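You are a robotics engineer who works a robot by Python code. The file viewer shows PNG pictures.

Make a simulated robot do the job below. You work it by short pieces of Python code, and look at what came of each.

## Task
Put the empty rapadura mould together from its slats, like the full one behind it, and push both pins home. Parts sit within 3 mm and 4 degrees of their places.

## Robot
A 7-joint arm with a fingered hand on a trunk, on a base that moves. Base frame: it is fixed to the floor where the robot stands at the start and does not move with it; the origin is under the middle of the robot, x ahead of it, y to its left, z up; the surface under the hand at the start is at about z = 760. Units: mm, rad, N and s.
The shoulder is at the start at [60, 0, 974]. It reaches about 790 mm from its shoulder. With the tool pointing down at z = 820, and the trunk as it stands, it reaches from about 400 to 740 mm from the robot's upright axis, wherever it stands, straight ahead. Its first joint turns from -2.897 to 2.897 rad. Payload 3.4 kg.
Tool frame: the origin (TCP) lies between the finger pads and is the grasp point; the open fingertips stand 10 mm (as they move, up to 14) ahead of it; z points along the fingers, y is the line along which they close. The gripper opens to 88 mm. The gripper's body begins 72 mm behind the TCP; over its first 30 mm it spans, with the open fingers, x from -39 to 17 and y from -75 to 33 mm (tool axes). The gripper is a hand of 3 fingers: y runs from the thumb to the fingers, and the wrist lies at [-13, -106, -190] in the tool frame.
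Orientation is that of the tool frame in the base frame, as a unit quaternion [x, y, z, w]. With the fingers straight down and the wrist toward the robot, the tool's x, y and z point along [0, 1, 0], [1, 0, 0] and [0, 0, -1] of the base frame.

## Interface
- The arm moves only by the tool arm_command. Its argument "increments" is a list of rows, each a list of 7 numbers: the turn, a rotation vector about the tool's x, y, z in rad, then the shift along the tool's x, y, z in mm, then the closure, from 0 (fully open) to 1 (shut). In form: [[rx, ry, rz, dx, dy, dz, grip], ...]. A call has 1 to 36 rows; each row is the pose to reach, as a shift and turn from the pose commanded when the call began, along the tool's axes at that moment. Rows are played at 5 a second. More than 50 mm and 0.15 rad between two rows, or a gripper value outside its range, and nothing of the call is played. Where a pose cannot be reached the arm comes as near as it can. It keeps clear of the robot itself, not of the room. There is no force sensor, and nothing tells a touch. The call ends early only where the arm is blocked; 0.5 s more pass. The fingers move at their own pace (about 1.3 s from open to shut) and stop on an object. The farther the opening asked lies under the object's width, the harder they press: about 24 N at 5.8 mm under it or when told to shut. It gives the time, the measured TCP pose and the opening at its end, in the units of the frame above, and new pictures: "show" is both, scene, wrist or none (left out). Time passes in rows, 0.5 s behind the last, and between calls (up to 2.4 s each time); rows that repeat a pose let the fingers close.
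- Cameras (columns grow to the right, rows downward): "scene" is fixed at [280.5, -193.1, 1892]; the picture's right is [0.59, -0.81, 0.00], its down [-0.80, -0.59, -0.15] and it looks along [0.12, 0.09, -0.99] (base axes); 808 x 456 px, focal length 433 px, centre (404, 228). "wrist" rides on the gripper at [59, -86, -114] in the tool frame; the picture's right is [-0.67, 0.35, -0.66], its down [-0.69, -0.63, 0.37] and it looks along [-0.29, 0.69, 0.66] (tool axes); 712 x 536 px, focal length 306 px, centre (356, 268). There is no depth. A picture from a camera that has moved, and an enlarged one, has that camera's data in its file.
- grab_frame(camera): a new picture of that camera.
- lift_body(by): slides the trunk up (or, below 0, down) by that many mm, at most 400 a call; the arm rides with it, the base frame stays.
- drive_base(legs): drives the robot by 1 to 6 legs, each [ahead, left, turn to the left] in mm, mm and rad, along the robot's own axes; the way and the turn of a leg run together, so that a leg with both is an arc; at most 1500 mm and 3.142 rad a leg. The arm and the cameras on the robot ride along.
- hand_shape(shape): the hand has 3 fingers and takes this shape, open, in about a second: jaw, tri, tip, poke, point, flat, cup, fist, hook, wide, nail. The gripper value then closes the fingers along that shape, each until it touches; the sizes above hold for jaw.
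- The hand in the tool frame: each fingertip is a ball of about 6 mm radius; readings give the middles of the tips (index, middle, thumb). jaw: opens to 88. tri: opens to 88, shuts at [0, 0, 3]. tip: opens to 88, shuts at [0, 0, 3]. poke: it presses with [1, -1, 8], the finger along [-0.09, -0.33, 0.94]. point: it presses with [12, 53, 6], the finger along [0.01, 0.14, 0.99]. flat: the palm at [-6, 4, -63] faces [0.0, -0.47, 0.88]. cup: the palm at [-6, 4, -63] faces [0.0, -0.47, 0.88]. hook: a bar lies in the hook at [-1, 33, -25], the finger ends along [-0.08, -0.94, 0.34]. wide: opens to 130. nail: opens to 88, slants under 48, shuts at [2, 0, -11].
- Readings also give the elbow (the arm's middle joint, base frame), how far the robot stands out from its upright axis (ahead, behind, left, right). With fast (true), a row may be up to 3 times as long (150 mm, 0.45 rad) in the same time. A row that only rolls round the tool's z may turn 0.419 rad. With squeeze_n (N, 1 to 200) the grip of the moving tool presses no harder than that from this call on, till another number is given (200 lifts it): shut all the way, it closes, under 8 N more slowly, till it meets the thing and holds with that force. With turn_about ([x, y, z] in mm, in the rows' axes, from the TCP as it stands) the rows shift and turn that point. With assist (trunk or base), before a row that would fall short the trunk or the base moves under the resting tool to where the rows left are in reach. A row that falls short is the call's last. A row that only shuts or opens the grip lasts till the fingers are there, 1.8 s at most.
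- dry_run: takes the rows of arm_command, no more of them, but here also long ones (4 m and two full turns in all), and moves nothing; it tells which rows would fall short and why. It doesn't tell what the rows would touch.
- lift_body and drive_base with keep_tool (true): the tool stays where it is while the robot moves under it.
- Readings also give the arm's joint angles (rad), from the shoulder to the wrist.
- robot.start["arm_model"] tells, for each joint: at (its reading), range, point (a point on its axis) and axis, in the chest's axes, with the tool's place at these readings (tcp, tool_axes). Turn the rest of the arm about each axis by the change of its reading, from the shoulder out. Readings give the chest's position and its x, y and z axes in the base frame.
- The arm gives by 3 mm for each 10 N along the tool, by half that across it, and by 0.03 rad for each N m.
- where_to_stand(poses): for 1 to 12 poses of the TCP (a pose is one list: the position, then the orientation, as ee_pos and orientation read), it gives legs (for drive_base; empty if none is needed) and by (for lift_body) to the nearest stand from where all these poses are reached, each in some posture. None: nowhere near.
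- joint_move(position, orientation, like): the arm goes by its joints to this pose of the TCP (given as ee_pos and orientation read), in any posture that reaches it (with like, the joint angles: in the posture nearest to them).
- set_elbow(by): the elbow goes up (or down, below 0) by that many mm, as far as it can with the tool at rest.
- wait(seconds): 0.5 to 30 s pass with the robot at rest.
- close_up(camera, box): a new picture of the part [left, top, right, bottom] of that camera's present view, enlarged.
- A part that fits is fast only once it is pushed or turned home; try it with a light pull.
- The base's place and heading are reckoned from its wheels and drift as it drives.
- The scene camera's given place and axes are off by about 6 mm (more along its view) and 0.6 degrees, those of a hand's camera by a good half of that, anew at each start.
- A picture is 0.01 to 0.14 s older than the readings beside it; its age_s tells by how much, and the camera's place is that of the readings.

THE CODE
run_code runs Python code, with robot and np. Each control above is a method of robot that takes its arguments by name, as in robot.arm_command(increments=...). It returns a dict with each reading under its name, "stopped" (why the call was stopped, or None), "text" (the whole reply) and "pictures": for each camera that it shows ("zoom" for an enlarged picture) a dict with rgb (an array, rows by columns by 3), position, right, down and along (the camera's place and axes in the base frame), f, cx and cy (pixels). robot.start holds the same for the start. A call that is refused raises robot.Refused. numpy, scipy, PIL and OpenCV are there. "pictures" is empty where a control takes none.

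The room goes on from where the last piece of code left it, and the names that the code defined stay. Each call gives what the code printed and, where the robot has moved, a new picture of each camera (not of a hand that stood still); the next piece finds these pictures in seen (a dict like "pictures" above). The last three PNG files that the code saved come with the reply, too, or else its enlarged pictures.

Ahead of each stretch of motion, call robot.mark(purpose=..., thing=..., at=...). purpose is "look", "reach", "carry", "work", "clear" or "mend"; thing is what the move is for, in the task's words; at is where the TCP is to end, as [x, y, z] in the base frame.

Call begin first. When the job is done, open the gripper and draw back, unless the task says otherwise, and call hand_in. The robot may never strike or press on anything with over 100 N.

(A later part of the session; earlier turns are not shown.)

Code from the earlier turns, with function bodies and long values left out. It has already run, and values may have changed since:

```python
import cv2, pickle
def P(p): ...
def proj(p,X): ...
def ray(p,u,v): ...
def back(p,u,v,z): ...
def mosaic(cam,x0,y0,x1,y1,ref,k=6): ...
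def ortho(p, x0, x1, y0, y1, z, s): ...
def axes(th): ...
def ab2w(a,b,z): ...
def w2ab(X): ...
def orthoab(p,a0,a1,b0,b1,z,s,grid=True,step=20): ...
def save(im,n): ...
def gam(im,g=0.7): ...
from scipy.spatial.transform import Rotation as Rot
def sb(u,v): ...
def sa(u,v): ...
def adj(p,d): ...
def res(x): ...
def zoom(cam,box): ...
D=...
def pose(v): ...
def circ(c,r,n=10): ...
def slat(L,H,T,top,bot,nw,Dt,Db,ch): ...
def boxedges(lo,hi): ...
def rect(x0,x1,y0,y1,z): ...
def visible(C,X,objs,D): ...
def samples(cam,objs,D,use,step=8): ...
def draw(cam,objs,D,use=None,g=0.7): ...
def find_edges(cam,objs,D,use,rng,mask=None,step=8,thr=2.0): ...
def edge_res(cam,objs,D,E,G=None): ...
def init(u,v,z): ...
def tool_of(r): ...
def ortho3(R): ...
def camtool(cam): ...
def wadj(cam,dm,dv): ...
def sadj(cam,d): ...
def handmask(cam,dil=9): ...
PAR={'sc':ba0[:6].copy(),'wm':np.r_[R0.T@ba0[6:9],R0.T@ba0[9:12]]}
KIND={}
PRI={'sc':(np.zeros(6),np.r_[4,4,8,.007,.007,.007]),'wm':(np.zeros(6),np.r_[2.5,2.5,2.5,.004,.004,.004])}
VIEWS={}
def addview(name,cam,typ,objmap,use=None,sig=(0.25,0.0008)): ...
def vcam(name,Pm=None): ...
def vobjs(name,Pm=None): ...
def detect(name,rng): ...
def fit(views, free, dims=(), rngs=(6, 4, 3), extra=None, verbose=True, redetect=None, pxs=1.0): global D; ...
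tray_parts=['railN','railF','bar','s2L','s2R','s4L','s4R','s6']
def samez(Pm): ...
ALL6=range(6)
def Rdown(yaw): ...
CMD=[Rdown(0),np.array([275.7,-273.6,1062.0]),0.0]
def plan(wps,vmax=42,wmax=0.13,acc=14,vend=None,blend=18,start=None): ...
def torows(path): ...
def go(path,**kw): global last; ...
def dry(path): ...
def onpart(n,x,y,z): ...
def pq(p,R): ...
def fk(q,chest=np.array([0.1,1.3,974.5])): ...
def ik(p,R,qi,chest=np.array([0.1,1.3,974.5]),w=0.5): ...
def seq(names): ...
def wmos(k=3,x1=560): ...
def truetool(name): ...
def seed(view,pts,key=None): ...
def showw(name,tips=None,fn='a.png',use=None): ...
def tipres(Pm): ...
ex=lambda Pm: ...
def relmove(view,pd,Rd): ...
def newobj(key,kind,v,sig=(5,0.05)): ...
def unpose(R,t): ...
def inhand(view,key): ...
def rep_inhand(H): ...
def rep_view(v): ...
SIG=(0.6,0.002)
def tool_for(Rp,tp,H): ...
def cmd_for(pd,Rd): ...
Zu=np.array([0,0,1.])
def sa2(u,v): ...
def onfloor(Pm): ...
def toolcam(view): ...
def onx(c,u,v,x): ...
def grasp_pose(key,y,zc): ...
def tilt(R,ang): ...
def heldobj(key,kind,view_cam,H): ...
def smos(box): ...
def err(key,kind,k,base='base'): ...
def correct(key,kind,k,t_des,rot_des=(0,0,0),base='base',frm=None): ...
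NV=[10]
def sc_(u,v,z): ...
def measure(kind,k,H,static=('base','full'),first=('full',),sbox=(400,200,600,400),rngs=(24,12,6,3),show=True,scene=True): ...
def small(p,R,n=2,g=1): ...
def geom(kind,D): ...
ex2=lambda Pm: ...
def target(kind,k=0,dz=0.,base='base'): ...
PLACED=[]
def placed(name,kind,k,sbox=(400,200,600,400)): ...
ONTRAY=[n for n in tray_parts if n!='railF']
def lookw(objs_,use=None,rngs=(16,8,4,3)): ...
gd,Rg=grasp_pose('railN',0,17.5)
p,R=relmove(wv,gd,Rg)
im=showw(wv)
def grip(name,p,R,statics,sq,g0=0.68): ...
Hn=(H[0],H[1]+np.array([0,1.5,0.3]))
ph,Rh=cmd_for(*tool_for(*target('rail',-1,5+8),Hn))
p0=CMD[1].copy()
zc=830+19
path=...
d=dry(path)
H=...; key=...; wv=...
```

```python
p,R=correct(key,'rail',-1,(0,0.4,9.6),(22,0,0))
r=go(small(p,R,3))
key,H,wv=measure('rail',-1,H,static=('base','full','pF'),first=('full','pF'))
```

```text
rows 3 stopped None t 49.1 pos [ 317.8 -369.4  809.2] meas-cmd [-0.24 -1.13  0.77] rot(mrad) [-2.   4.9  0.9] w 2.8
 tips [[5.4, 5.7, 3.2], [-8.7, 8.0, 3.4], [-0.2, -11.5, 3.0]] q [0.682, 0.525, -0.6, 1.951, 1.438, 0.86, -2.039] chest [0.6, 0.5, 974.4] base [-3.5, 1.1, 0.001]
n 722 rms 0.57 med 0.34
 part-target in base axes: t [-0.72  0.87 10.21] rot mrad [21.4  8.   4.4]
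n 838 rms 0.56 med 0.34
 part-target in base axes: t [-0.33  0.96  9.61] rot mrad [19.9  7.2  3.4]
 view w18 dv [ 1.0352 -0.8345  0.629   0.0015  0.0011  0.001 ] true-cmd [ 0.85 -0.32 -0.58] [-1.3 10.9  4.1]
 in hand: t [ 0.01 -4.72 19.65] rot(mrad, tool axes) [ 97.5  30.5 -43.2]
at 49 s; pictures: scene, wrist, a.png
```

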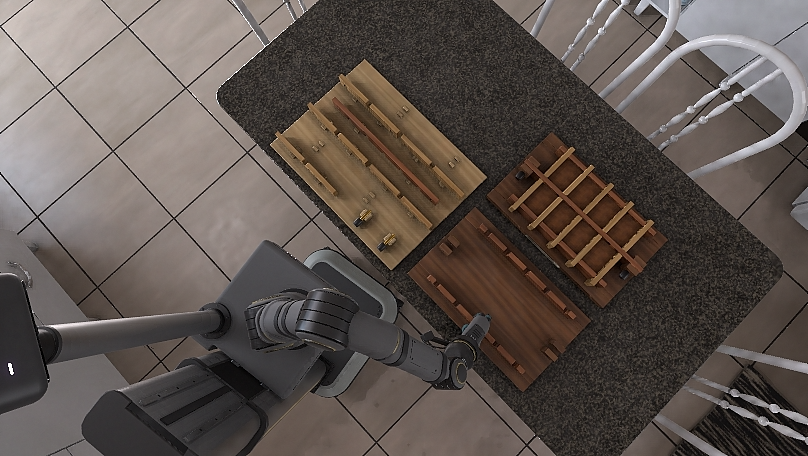

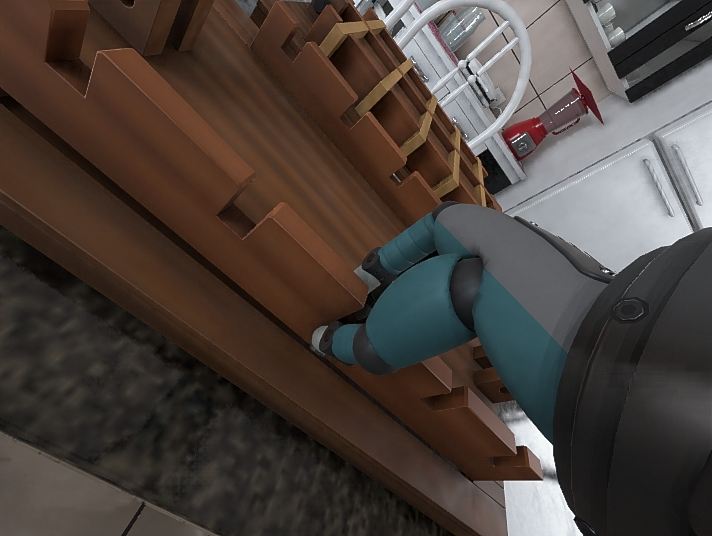

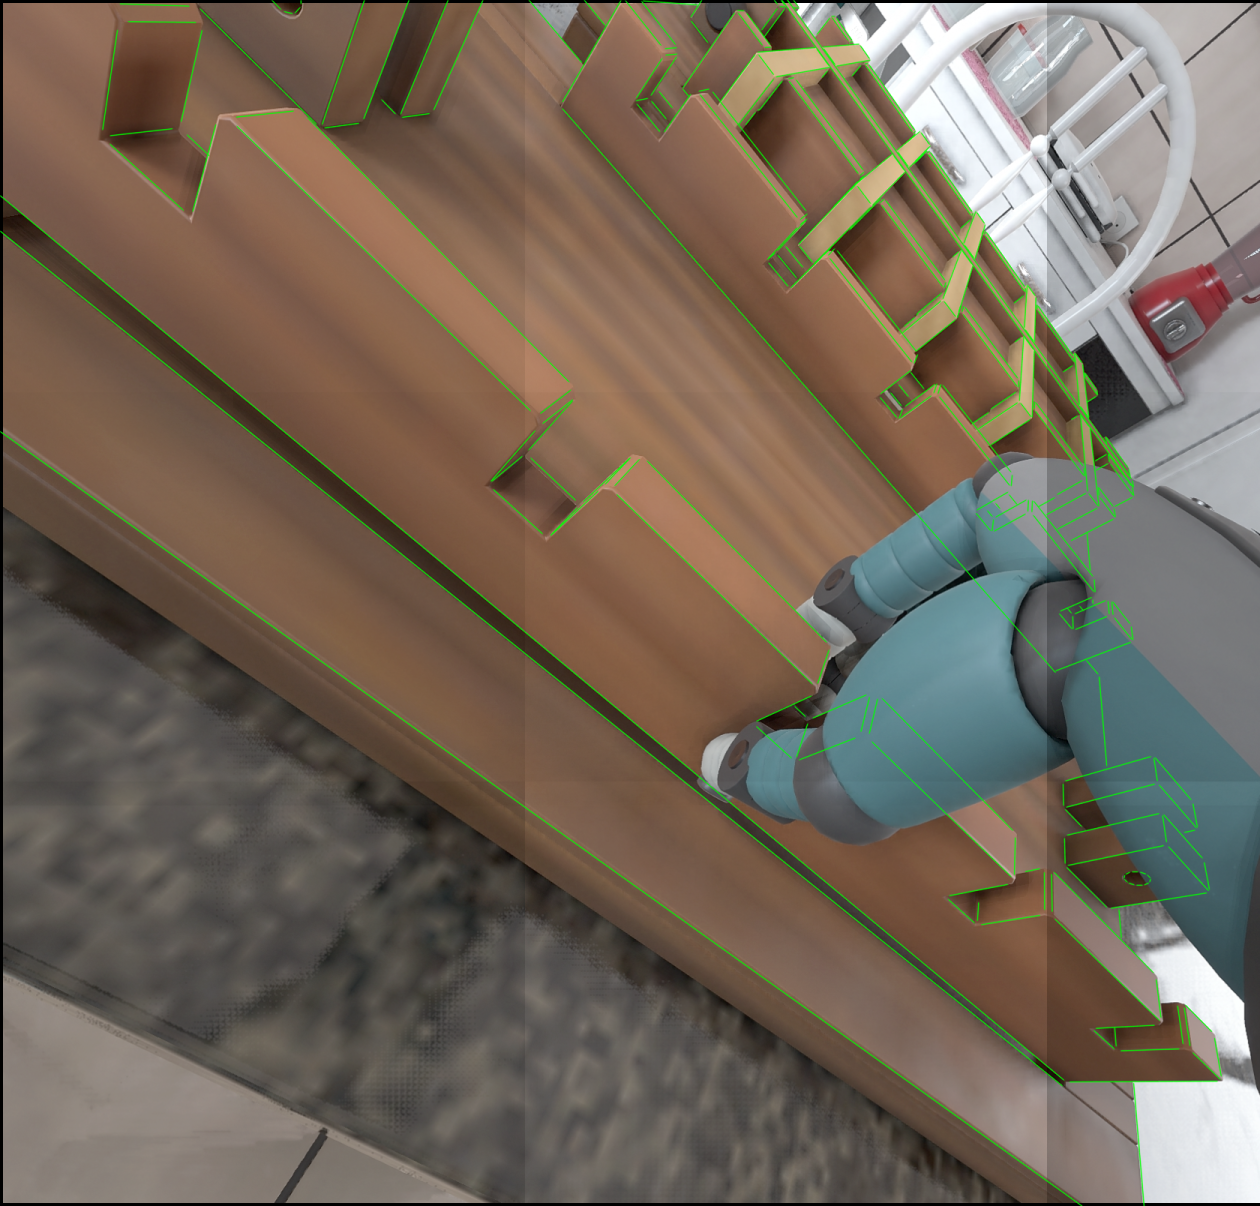

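```python
steps=[((-0.2,0.8,7.0),(20,6,2.5)),((-0.1,0.1,4.5),(18,4,1)),((0,-0.4,2.0),(9,2,0)),((0,-0.4,-1.2),(0,0,0))]
r=go([correct(key,'rail',-1,t_,r_)+(1,) for t_,r_ in steps])
key,H,wv=measure('rail',-1,H,static=('base','full','pF'),first=('full','pF'))
```

```text
rows 4 stopped None t 50.2 pos [ 317.5 -370.3  798.7] meas-cmd [-0.56 -1.06  1.07] rot(mrad) [ 0.8 -3.8 -3.5] w 2.9
 tips [[5.4, 5.7, 3.2], [-8.7, 8.0, 3.4], [-0.2, -11.5, 3.0]] q [0.698, 0.543, -0.579, 1.969, 1.504, 0.846, -2.11] chest [0.7, 0.6, 974.4] base [-3.5, 1.1, 0.001]
n 636 rms 0.58 med 0.35
 part-target in base axes: t [-0.43 -0.52  1.03] rot mrad [ -3.5 -21.4   0.5]
n 721 rms 0.62 med 0.4
 part-target in base axes: t [-0.36 -0.51  0.75] rot mrad [ -2.9 -18.8   0.9]
 view w19 dv [ 0.2514 -0.531   0.8391  0.0012  0.0003 -0.0002] true-cmd [ 0.15 -0.41  1.13] [ 1.7  0.4 -3.8]
 in hand: t [-0.02 -4.57 19.38] rot(mrad, tool axes) [ 88.4  23.6 -52.1]
at 50 s; pictures: scene, wrist, a.png
```

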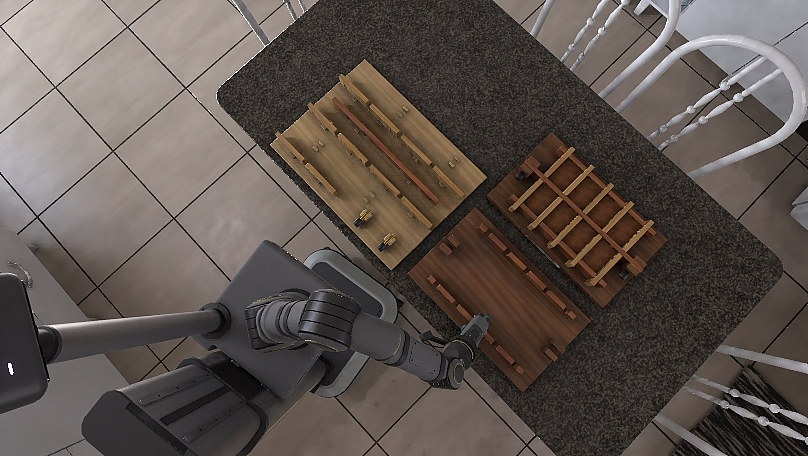

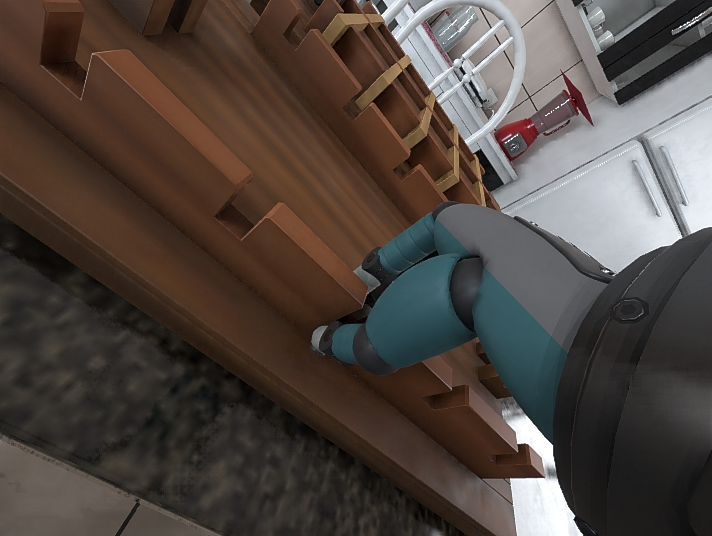

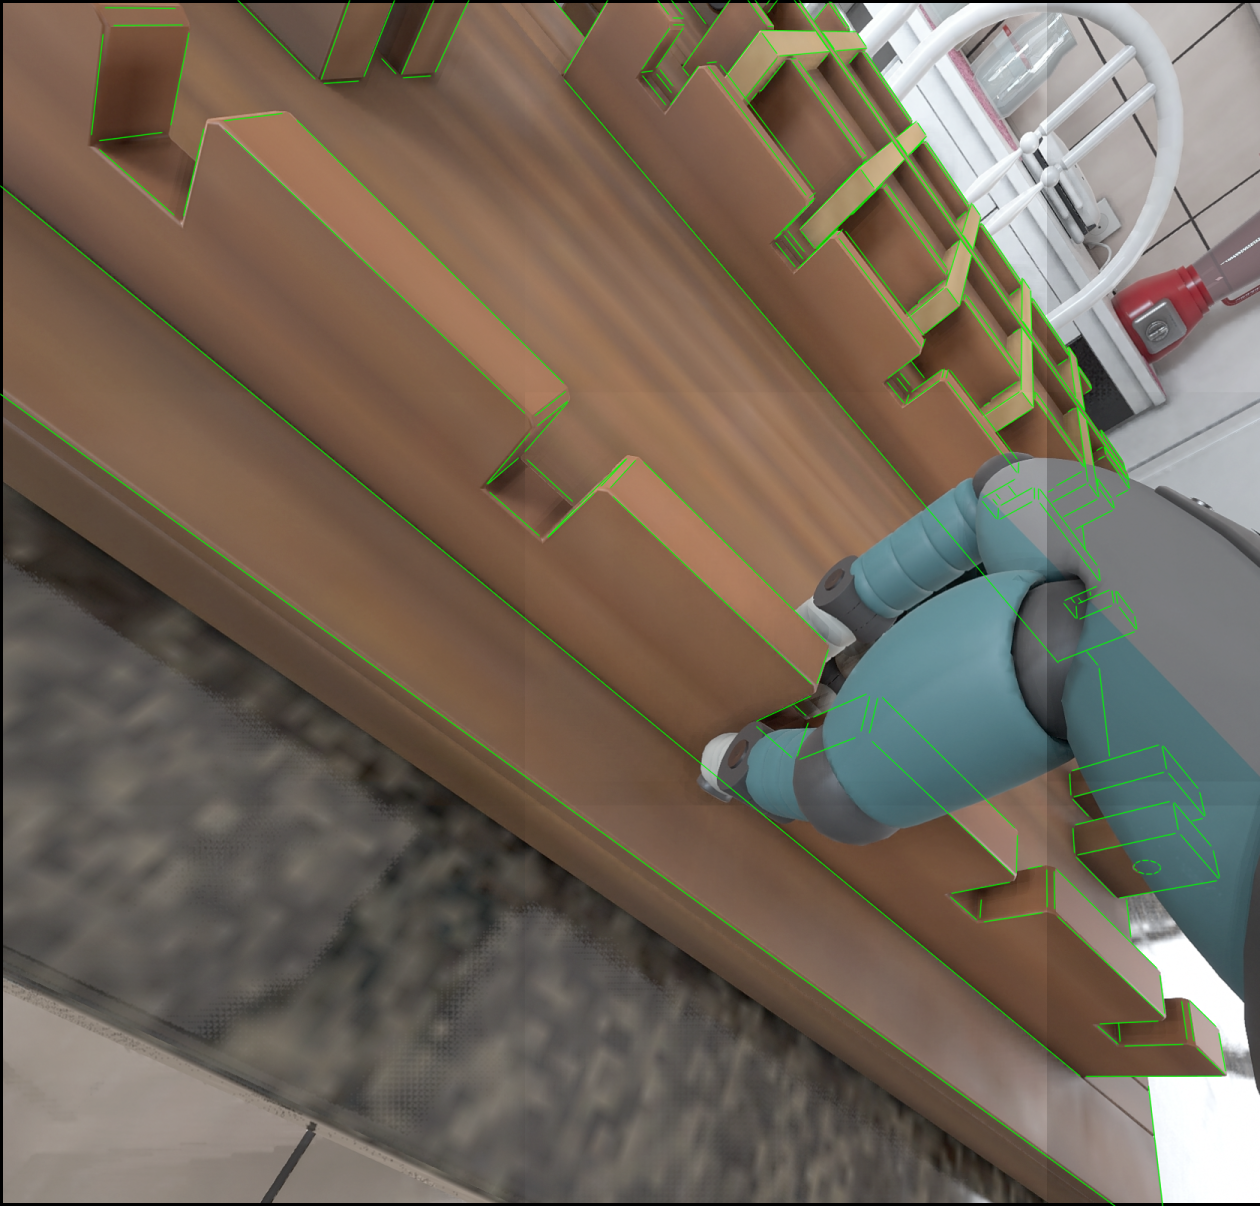

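```python
def release_and_reach(thing_old,name,thing,zc_g,gopen=0.72,zc=866,hover=46,y=0.,lift_R=None):
    p0=CMD[1].copy()
    gd,Rg=grasp_pose(name,y,zc_g); p,R=cmd_for(gd,Rg); pre=p+hover*Zu
    path=plan([(p0+(min(824+9,zc-5)-p0[2])*Zu,CMD[0],gopen,24),(np.r_[p0[:2],zc],CMD[0],gopen-0.02),(np.r_[p[:2],zc],R,0.64),(pre,R,0.64)],blend=[0,24,24],vmax=46,wmax=0.14,start=[CMD[0],p0,gopen])
    d=robot.dry_run(increments=torows(path)); 
    if 'every row' not in d['text']: print(d['text']); return None
    robot.mark(purpose='clear',thing=thing_old,at=[float(x) for x in np.r_[p0[:2],zc]])
    go([(p0,CMD[0],gopen)])
    robot.mark(purpose='reach',thing=thing,at=[float(x) for x in p])
    return go(path)
BIAS=[np.array([0.3,-0.6,0.8]),np.array([-0.001,0.002,0.0])]
r=release_and_reach('near long slat','s4R','cross slat',11.5)
sv=placed('pN','rail',-1)
wv=lookw(ONTRAY)
gd,Rg=grasp_pose('s4R',0,11.5); p,R=relmove(wv,gd,Rg); print(p-CMD[1])
```

```text
rows 1 stopped None t 51.8 pos [ 317.  -370.3  798.4] meas-cmd [-1.06 -1.06  0.77] rot(mrad) [ 0.9 -3.8 -4.7] w 25.3
 tips [[5.3, 18.9, 2.5], [-8.7, 19.2, 4.1], [-0.5, -19.2, 1.4]] q [0.7, 0.543, -0.579, 1.97, 1.504, 0.846, -2.11] chest [0.6, 0.5, 974.4] base [-3.5, 1.1, 0.001]
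rows 14 stopped None t 55.5 pos [468.1 -30.2 830.8] meas-cmd [-0.14 -0.93 -0.18] rot(mrad) [-1.2 -0.8  1. ] w 30.8
 tips [[4.5, 20.7, 2.8], [-10.2, 22.7, 4.5], [0.4, -22.0, 1.7]] q [-0.066, 0.133, -0.157, 2.276, -0.326, 0.093, 0.403] chest [0.0, 1.4, 973.6] base [-3.5, 1.1, 0.001]
n 532 rms 0.51 med 0.27
 base moved [-0.0171 -0.0012  0.      0.      0.     -0.    ]
pF part-target in base axes: t [0.02 0.79 0.79] rot mrad [  3.7 -12.    0.7]
pN part-target in base axes: t [-2.04 -0.12  0.25] rot mrad [ 5.9 49.2  0.7]
n 300 rms 0.6 med 0.34
 view w21 dv [ 0.8477 -0.6322  0.0409 -0.0006 -0.0016 -0.0013] true-cmd [-0.83 -0.35 -1.58] [-0.3  0.2 -0. ]
[  1.1335  -0.2492 -43.622 ]
at 56 s; pictures: scene, wrist, 385_zoom.png, 386_zoom.png, 387_zoom.png
```

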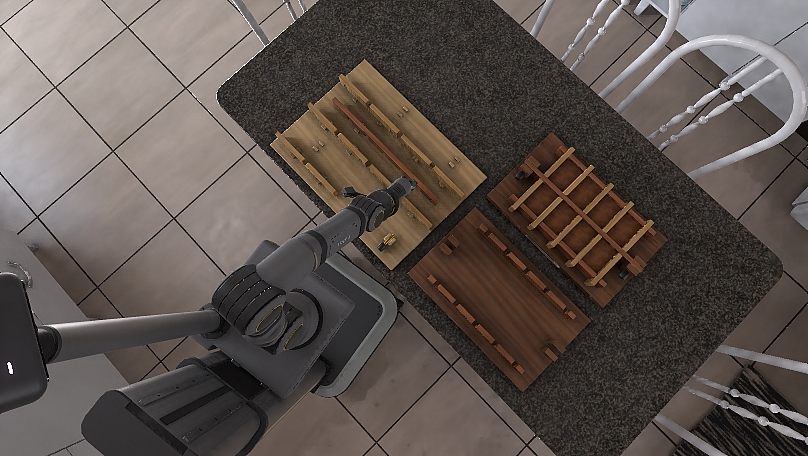

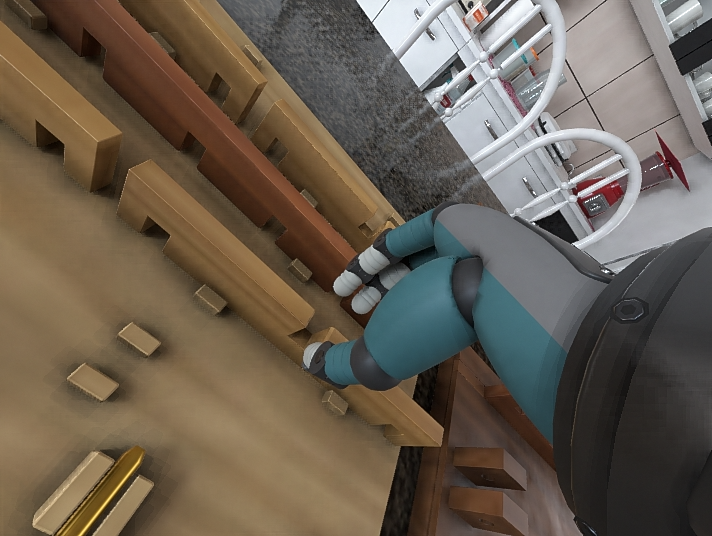

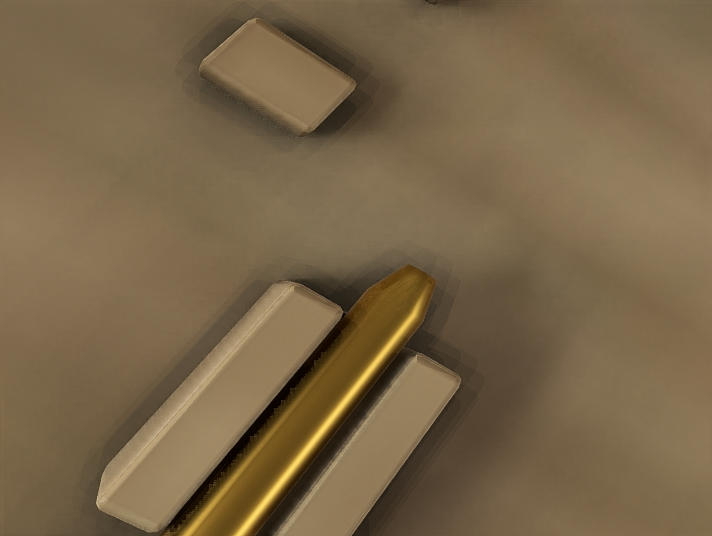

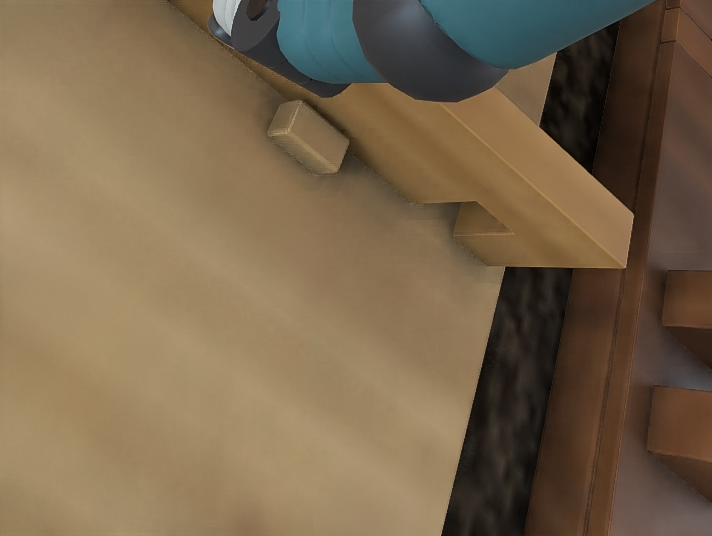

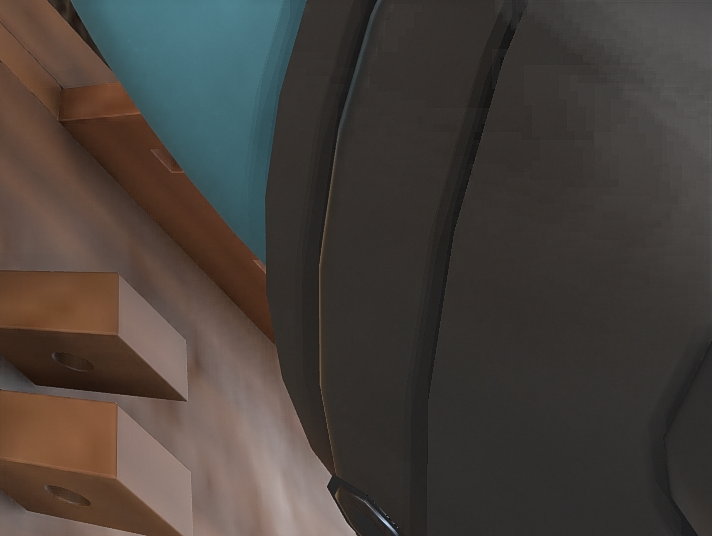

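```python
for n in('pF','pN'):
    PRI[n]=(PRI[n][0],np.r_[0.6,0.6,0.15,0.001,0.002,0.004]); PAR[n]=PRI[n][0].copy()
fit([sv],{'pF':ALL6,'pN':ALL6},rngs=(4,3)); err('pF','rail',1); err('pN','rail',-1)
ONTRAY.remove('s4R')
H=grip('s4R',p,R,ONTRAY,14)
```

```text
n 567 rms 0.58 med 0.31
 part-target in base axes: t [-0.32  0.58  0.01] rot mrad [ 0.1 -0.3  0.1]
 part-target in base axes: t [ 0.17 -0.28  0.01] rot mrad [0.1 0.3 0.2]
rows 5 stopped None t 58.4 pos [468.2 -31.6 788.5] meas-cmd [-1.18 -2.08  1.14] rot(mrad) [-0.6 -2.6  0.9] w 7.6
 tips [[4.7, 7.9, 2.8], [-9.1, 9.7, 3.8], [0.5, -11.6, 1.3]] q [-0.202, 0.278, -0.304, 2.285, -0.342, -0.059, 0.456] chest [0.2, 1.3, 973.6] base [-3.5, 1.1, 0.001]
n 208 rms 0.56 med 0.29
 moved by [-0.5914  0.1939 -0.4083  0.0005 -0.0009  0.0007]
 view w22 dv [-0.5833  0.4296 -0.0897  0.0009 -0.0013 -0.0003] true-cmd [ 0.12 -1.51 -1.  ] [ 1.1 -3.1  1.1]
 in hand: t [ 1.05 -1.8  14.99] rot(mrad, tool axes) [ 2.1 -1.5  0.5]
at 58 s; pictures: scene, wrist, a.png
```

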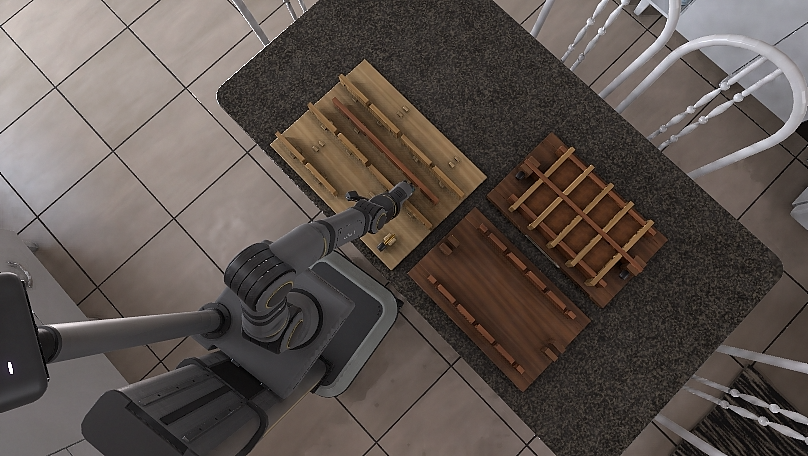

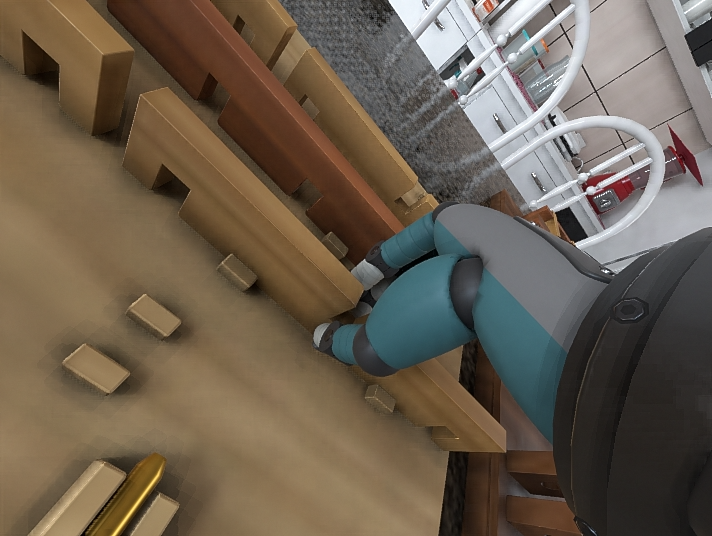

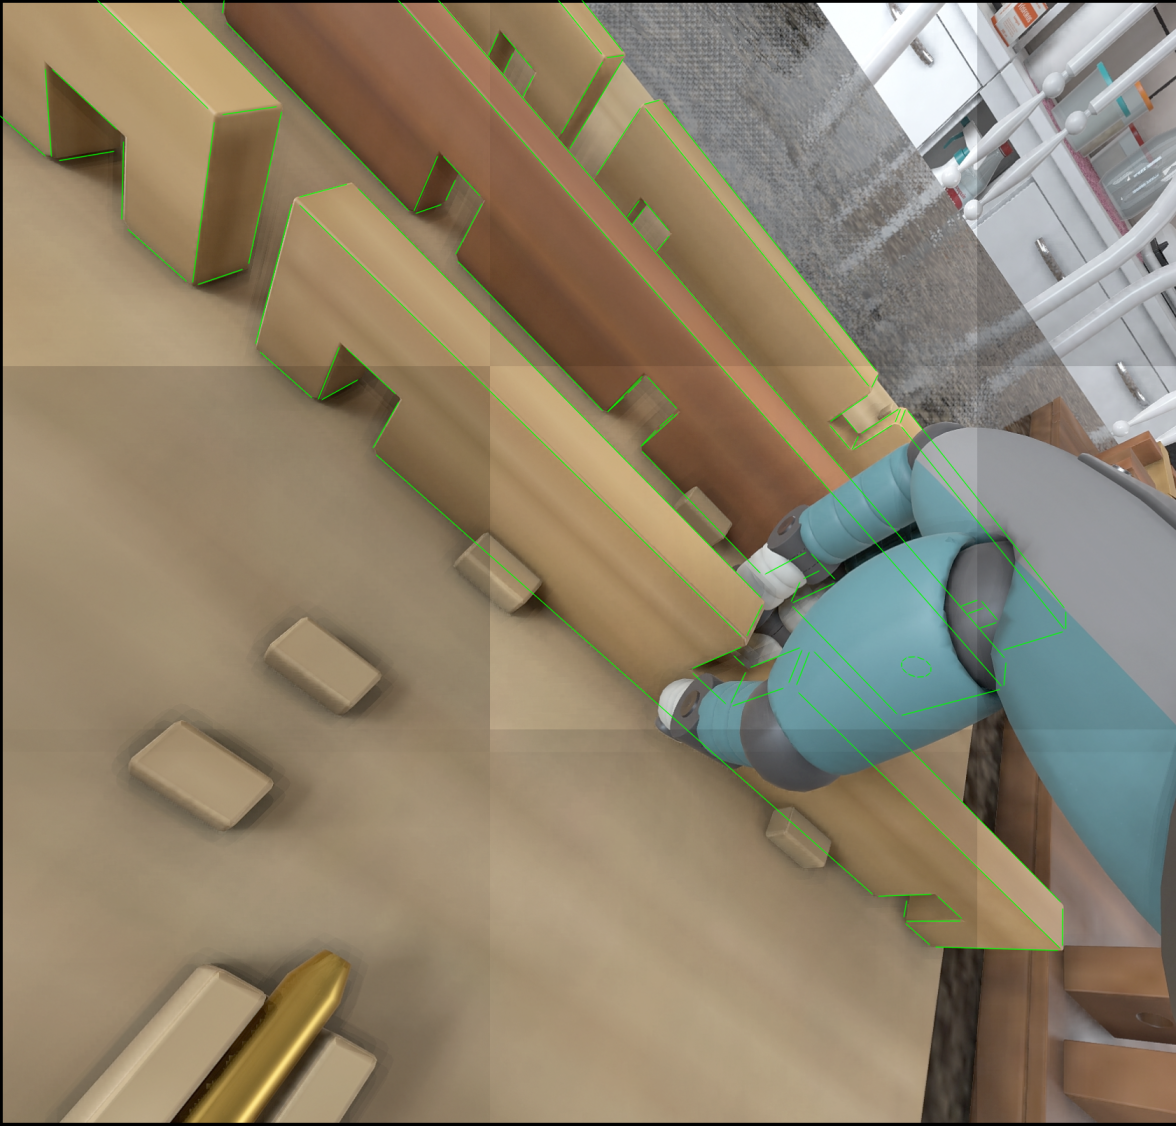

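```python
def carry(kind,k,H,dz,thing,zb=846,lift=42):
    ph,Rh=cmd_for(*tool_for(*target(kind,k,dz),H))
    p0=CMD[1].copy(); zc=zb+H[1][2]
    path=plan([(p0+10*Zu,CMD[0],1,14),(p0+lift*Zu,CMD[0],1),(np.r_[p0[:2],zc]+0.0,CMD[0],1),(np.r_[ph[:2],zc],Rh,1),(ph,Rh,1,15)],blend=[0,0,16,16],acc=8,vmax=42,wmax=0.135)
    d=robot.dry_run(increments=torows(path))
    if 'every row' not in d['text']: print(d['text']); return None
    robot.mark(purpose='carry',thing=thing,at=[float(x) for x in ph-dz*Zu])
    return go(path)
r=carry('cross',0,H,47,'cross slat')
ST=('base','full','pF','pN')
if r: key,H,wv=measure('cross',0,H,static=ST,first=('base','pF','pN','full'),show=2)
```

```text
rows 19 stopped None t 63.4 pos [ 405.1 -385.8  845.8] meas-cmd [-0.08 -0.22  0.36] rot(mrad) [ 1.2  1.1 -3.7] w 7.3
 tips [[4.7, 7.9, 2.8], [-9.0, 8.2, 3.7], [0.9, -11.2, 2.0]] q [0.302, 0.621, -0.497, 1.573, -0.421, 0.719, 1.353] chest [0.2, 0.9, 973.6] base [-3.5, 1.1, 0.001]
n 185 rms 0.64 med 0.37
 part-target in base axes: t [ 0.71 -1.12 47.74] rot mrad [ 52.9 -39.7 -47.5]
n 298 rms 0.62 med 0.4
 part-target in base axes: t [-0.1  -0.04 47.58] rot mrad [ 52.  -45.7 -46.7]
 view w23 dv [-2.0133  3.6025  1.7244 -0.0056 -0.0098 -0.0023] true-cmd [-0.74 -1.23  1.47] [-0.8 -9.6 -3.7]
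 in hand: t [ 1.69 -2.53 15.1 ] rot(mrad, tool axes) [51.7 32.9 43.7]
at 63 s; pictures: scene, wrist, a.png, b.png
```

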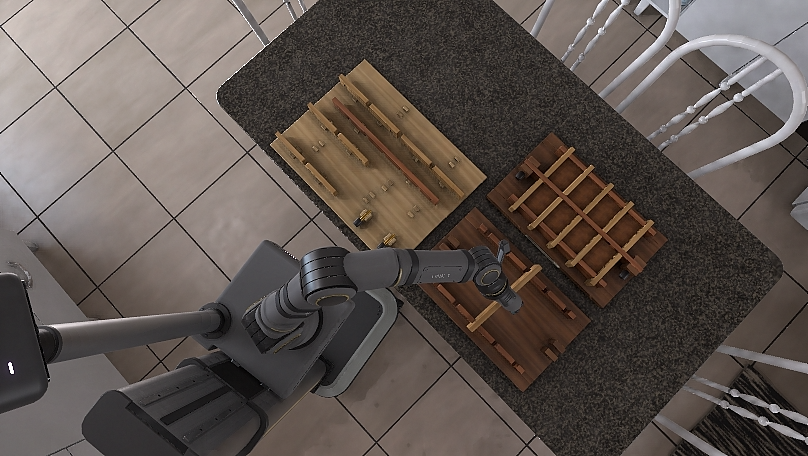

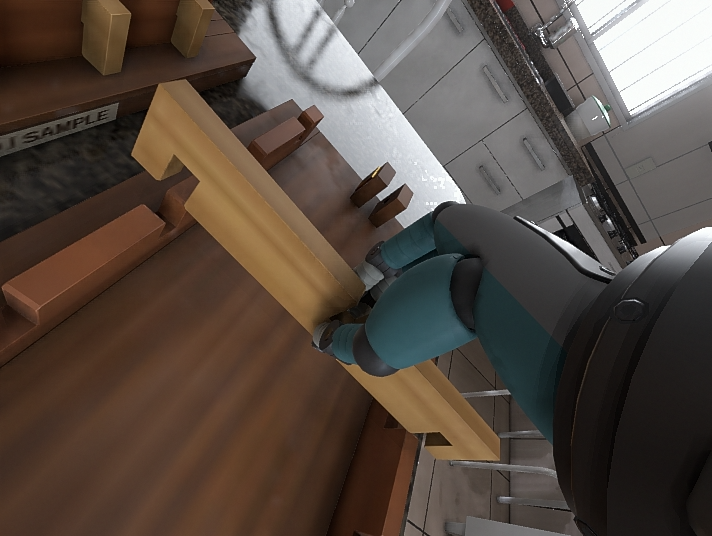

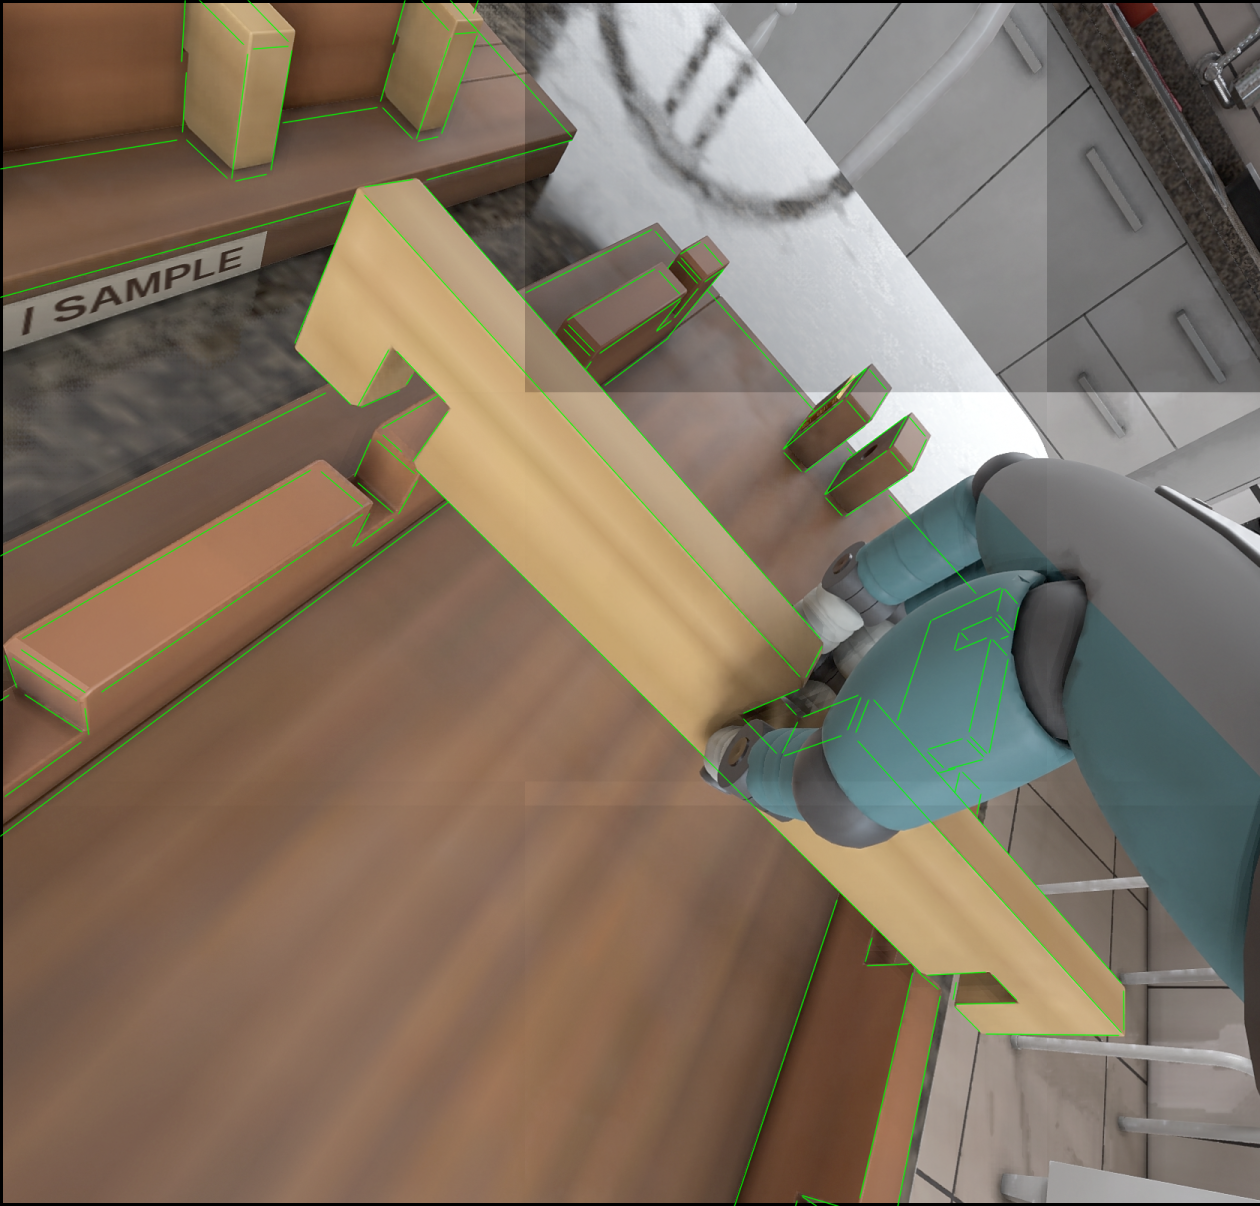

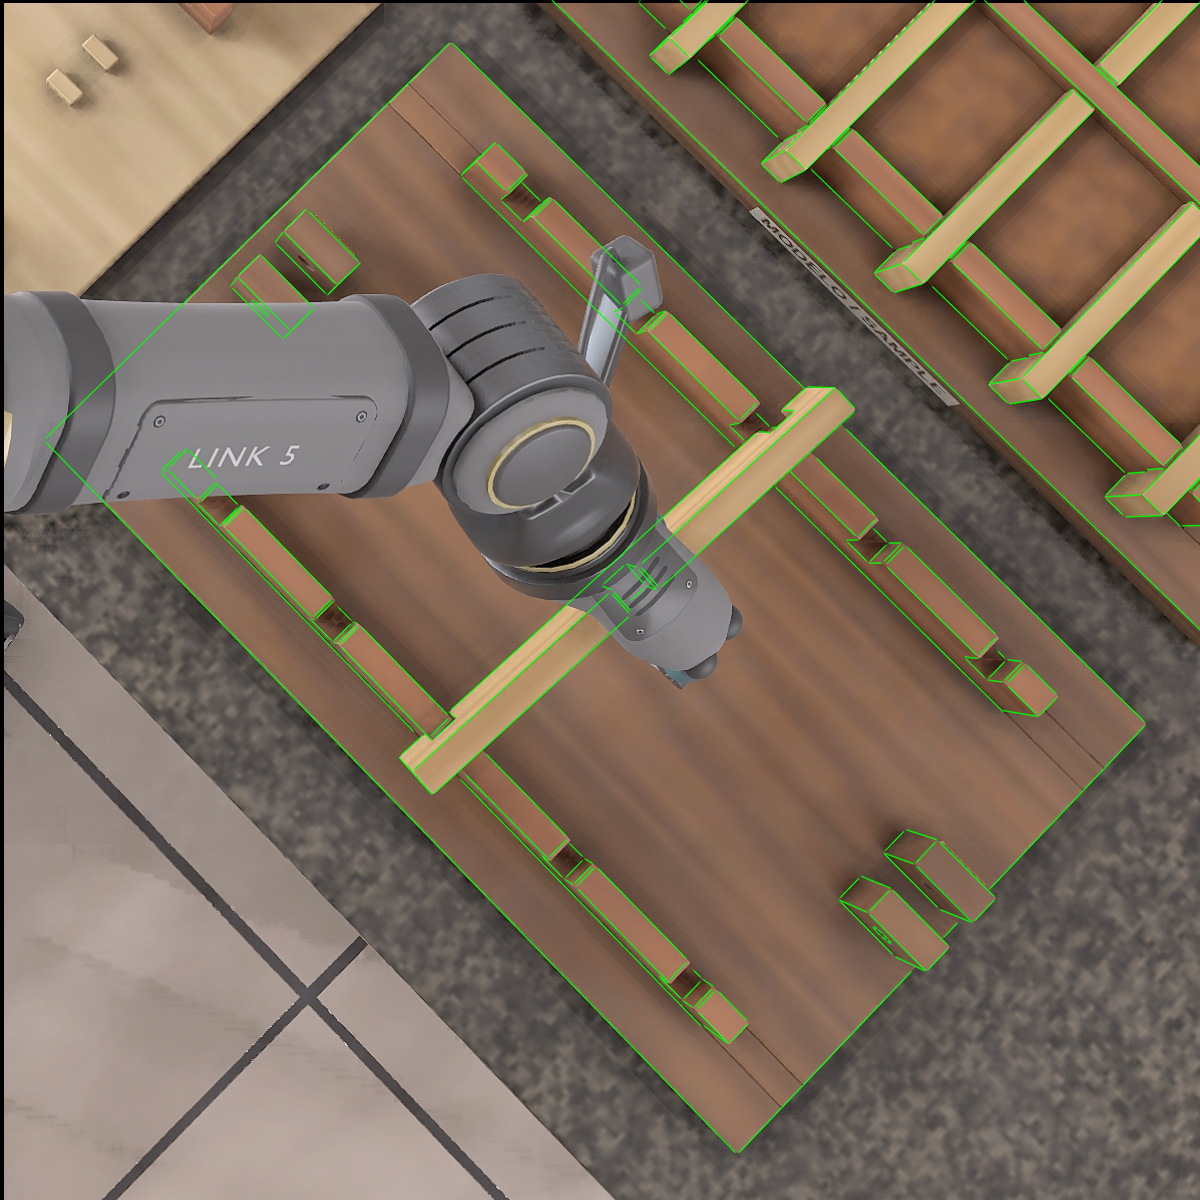

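```python
V=VIEWS[wv]; V['use']=['pF','pN','full','base']
PAR['v_'+wv][:]=0; PRI['v_'+wv]=(np.zeros(6),np.r_[[2.5]*3,[0.005]*3])
k_=1/0.75; T_,rH,cL,cH=D['T'],D['rH'],D['cL'],D['cH']
seed(wv,[('base',(125,-205,0),(657*k_,223*k_)),('full',(-125,-205,0),(576*k_,131*k_)),('pF',(T_/2,7.8,rH),(320*k_,460*k_)),('pF',(-T_/2,67-7.8,rH),(86*k_,690*k_)),('pF',(T_/2,67-7.8,rH),(9*k_,640*k_)),
         ('full',(-cL/2,-67+T_/2,cH+1),(249*k_,35*k_)),('full',(-cL/2,-67+T_/2,1),(233*k_,168*k_)),('pN',(-T_/2,7.8,rH),(940*k_,988*k_)),('base',(-6.8-13.7,-196,40),(930*k_,434*k_))])
fit([wv],{'v_'+wv:ALL6},rngs=(6,4,3)); print(PAR['v_'+wv])
Rt,tt=truetool(wv); PAR[key]=unpose(Rt@H[0],tt+Rt@H[1]); V['use'].append(key)
fit([wv],{'v_'+wv:ALL6,key:ALL6},rngs=(4,3)); err(key,'cross',0)
fit([wv,'s23_'],{'v_'+wv:ALL6,key:ALL6},rngs=(4,3)); err(key,'cross',0); print(PAR['v_'+wv])
im=draw(vcam(wv),vobjs(wv),D); im[V['mask']]//=2; save(im,'a.png')
```

```text
[-2.2963  3.5828  0.6111  0.0014 -0.001  -0.0016] [-0.8 -2.   1.7 -1.1 -5.3 -0.5  5.2  2.3 -0.4 -4.2  0.  -0.2 -2.5  2.3  0.4  3.5  0.1  1.5]
n 185 rms 0.64 med 0.5
[-1.9578  3.7446  0.2075 -0.0002  0.0003 -0.001 ]
n 266 rms 0.58 med 0.41
 part-target in base axes: t [-0.17  0.15 46.  ] rot mrad [ 55.8 -33.5 -47. ]
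n 361 rms 0.56 med 0.39
 part-target in base axes: t [-0.16 -0.07 45.93] rot mrad [ 56.7 -33.3 -47.3]
[-1.9926  3.5877  0.1835  0.0005 -0.     -0.0008]
at 63 s; pictures: a.png
```

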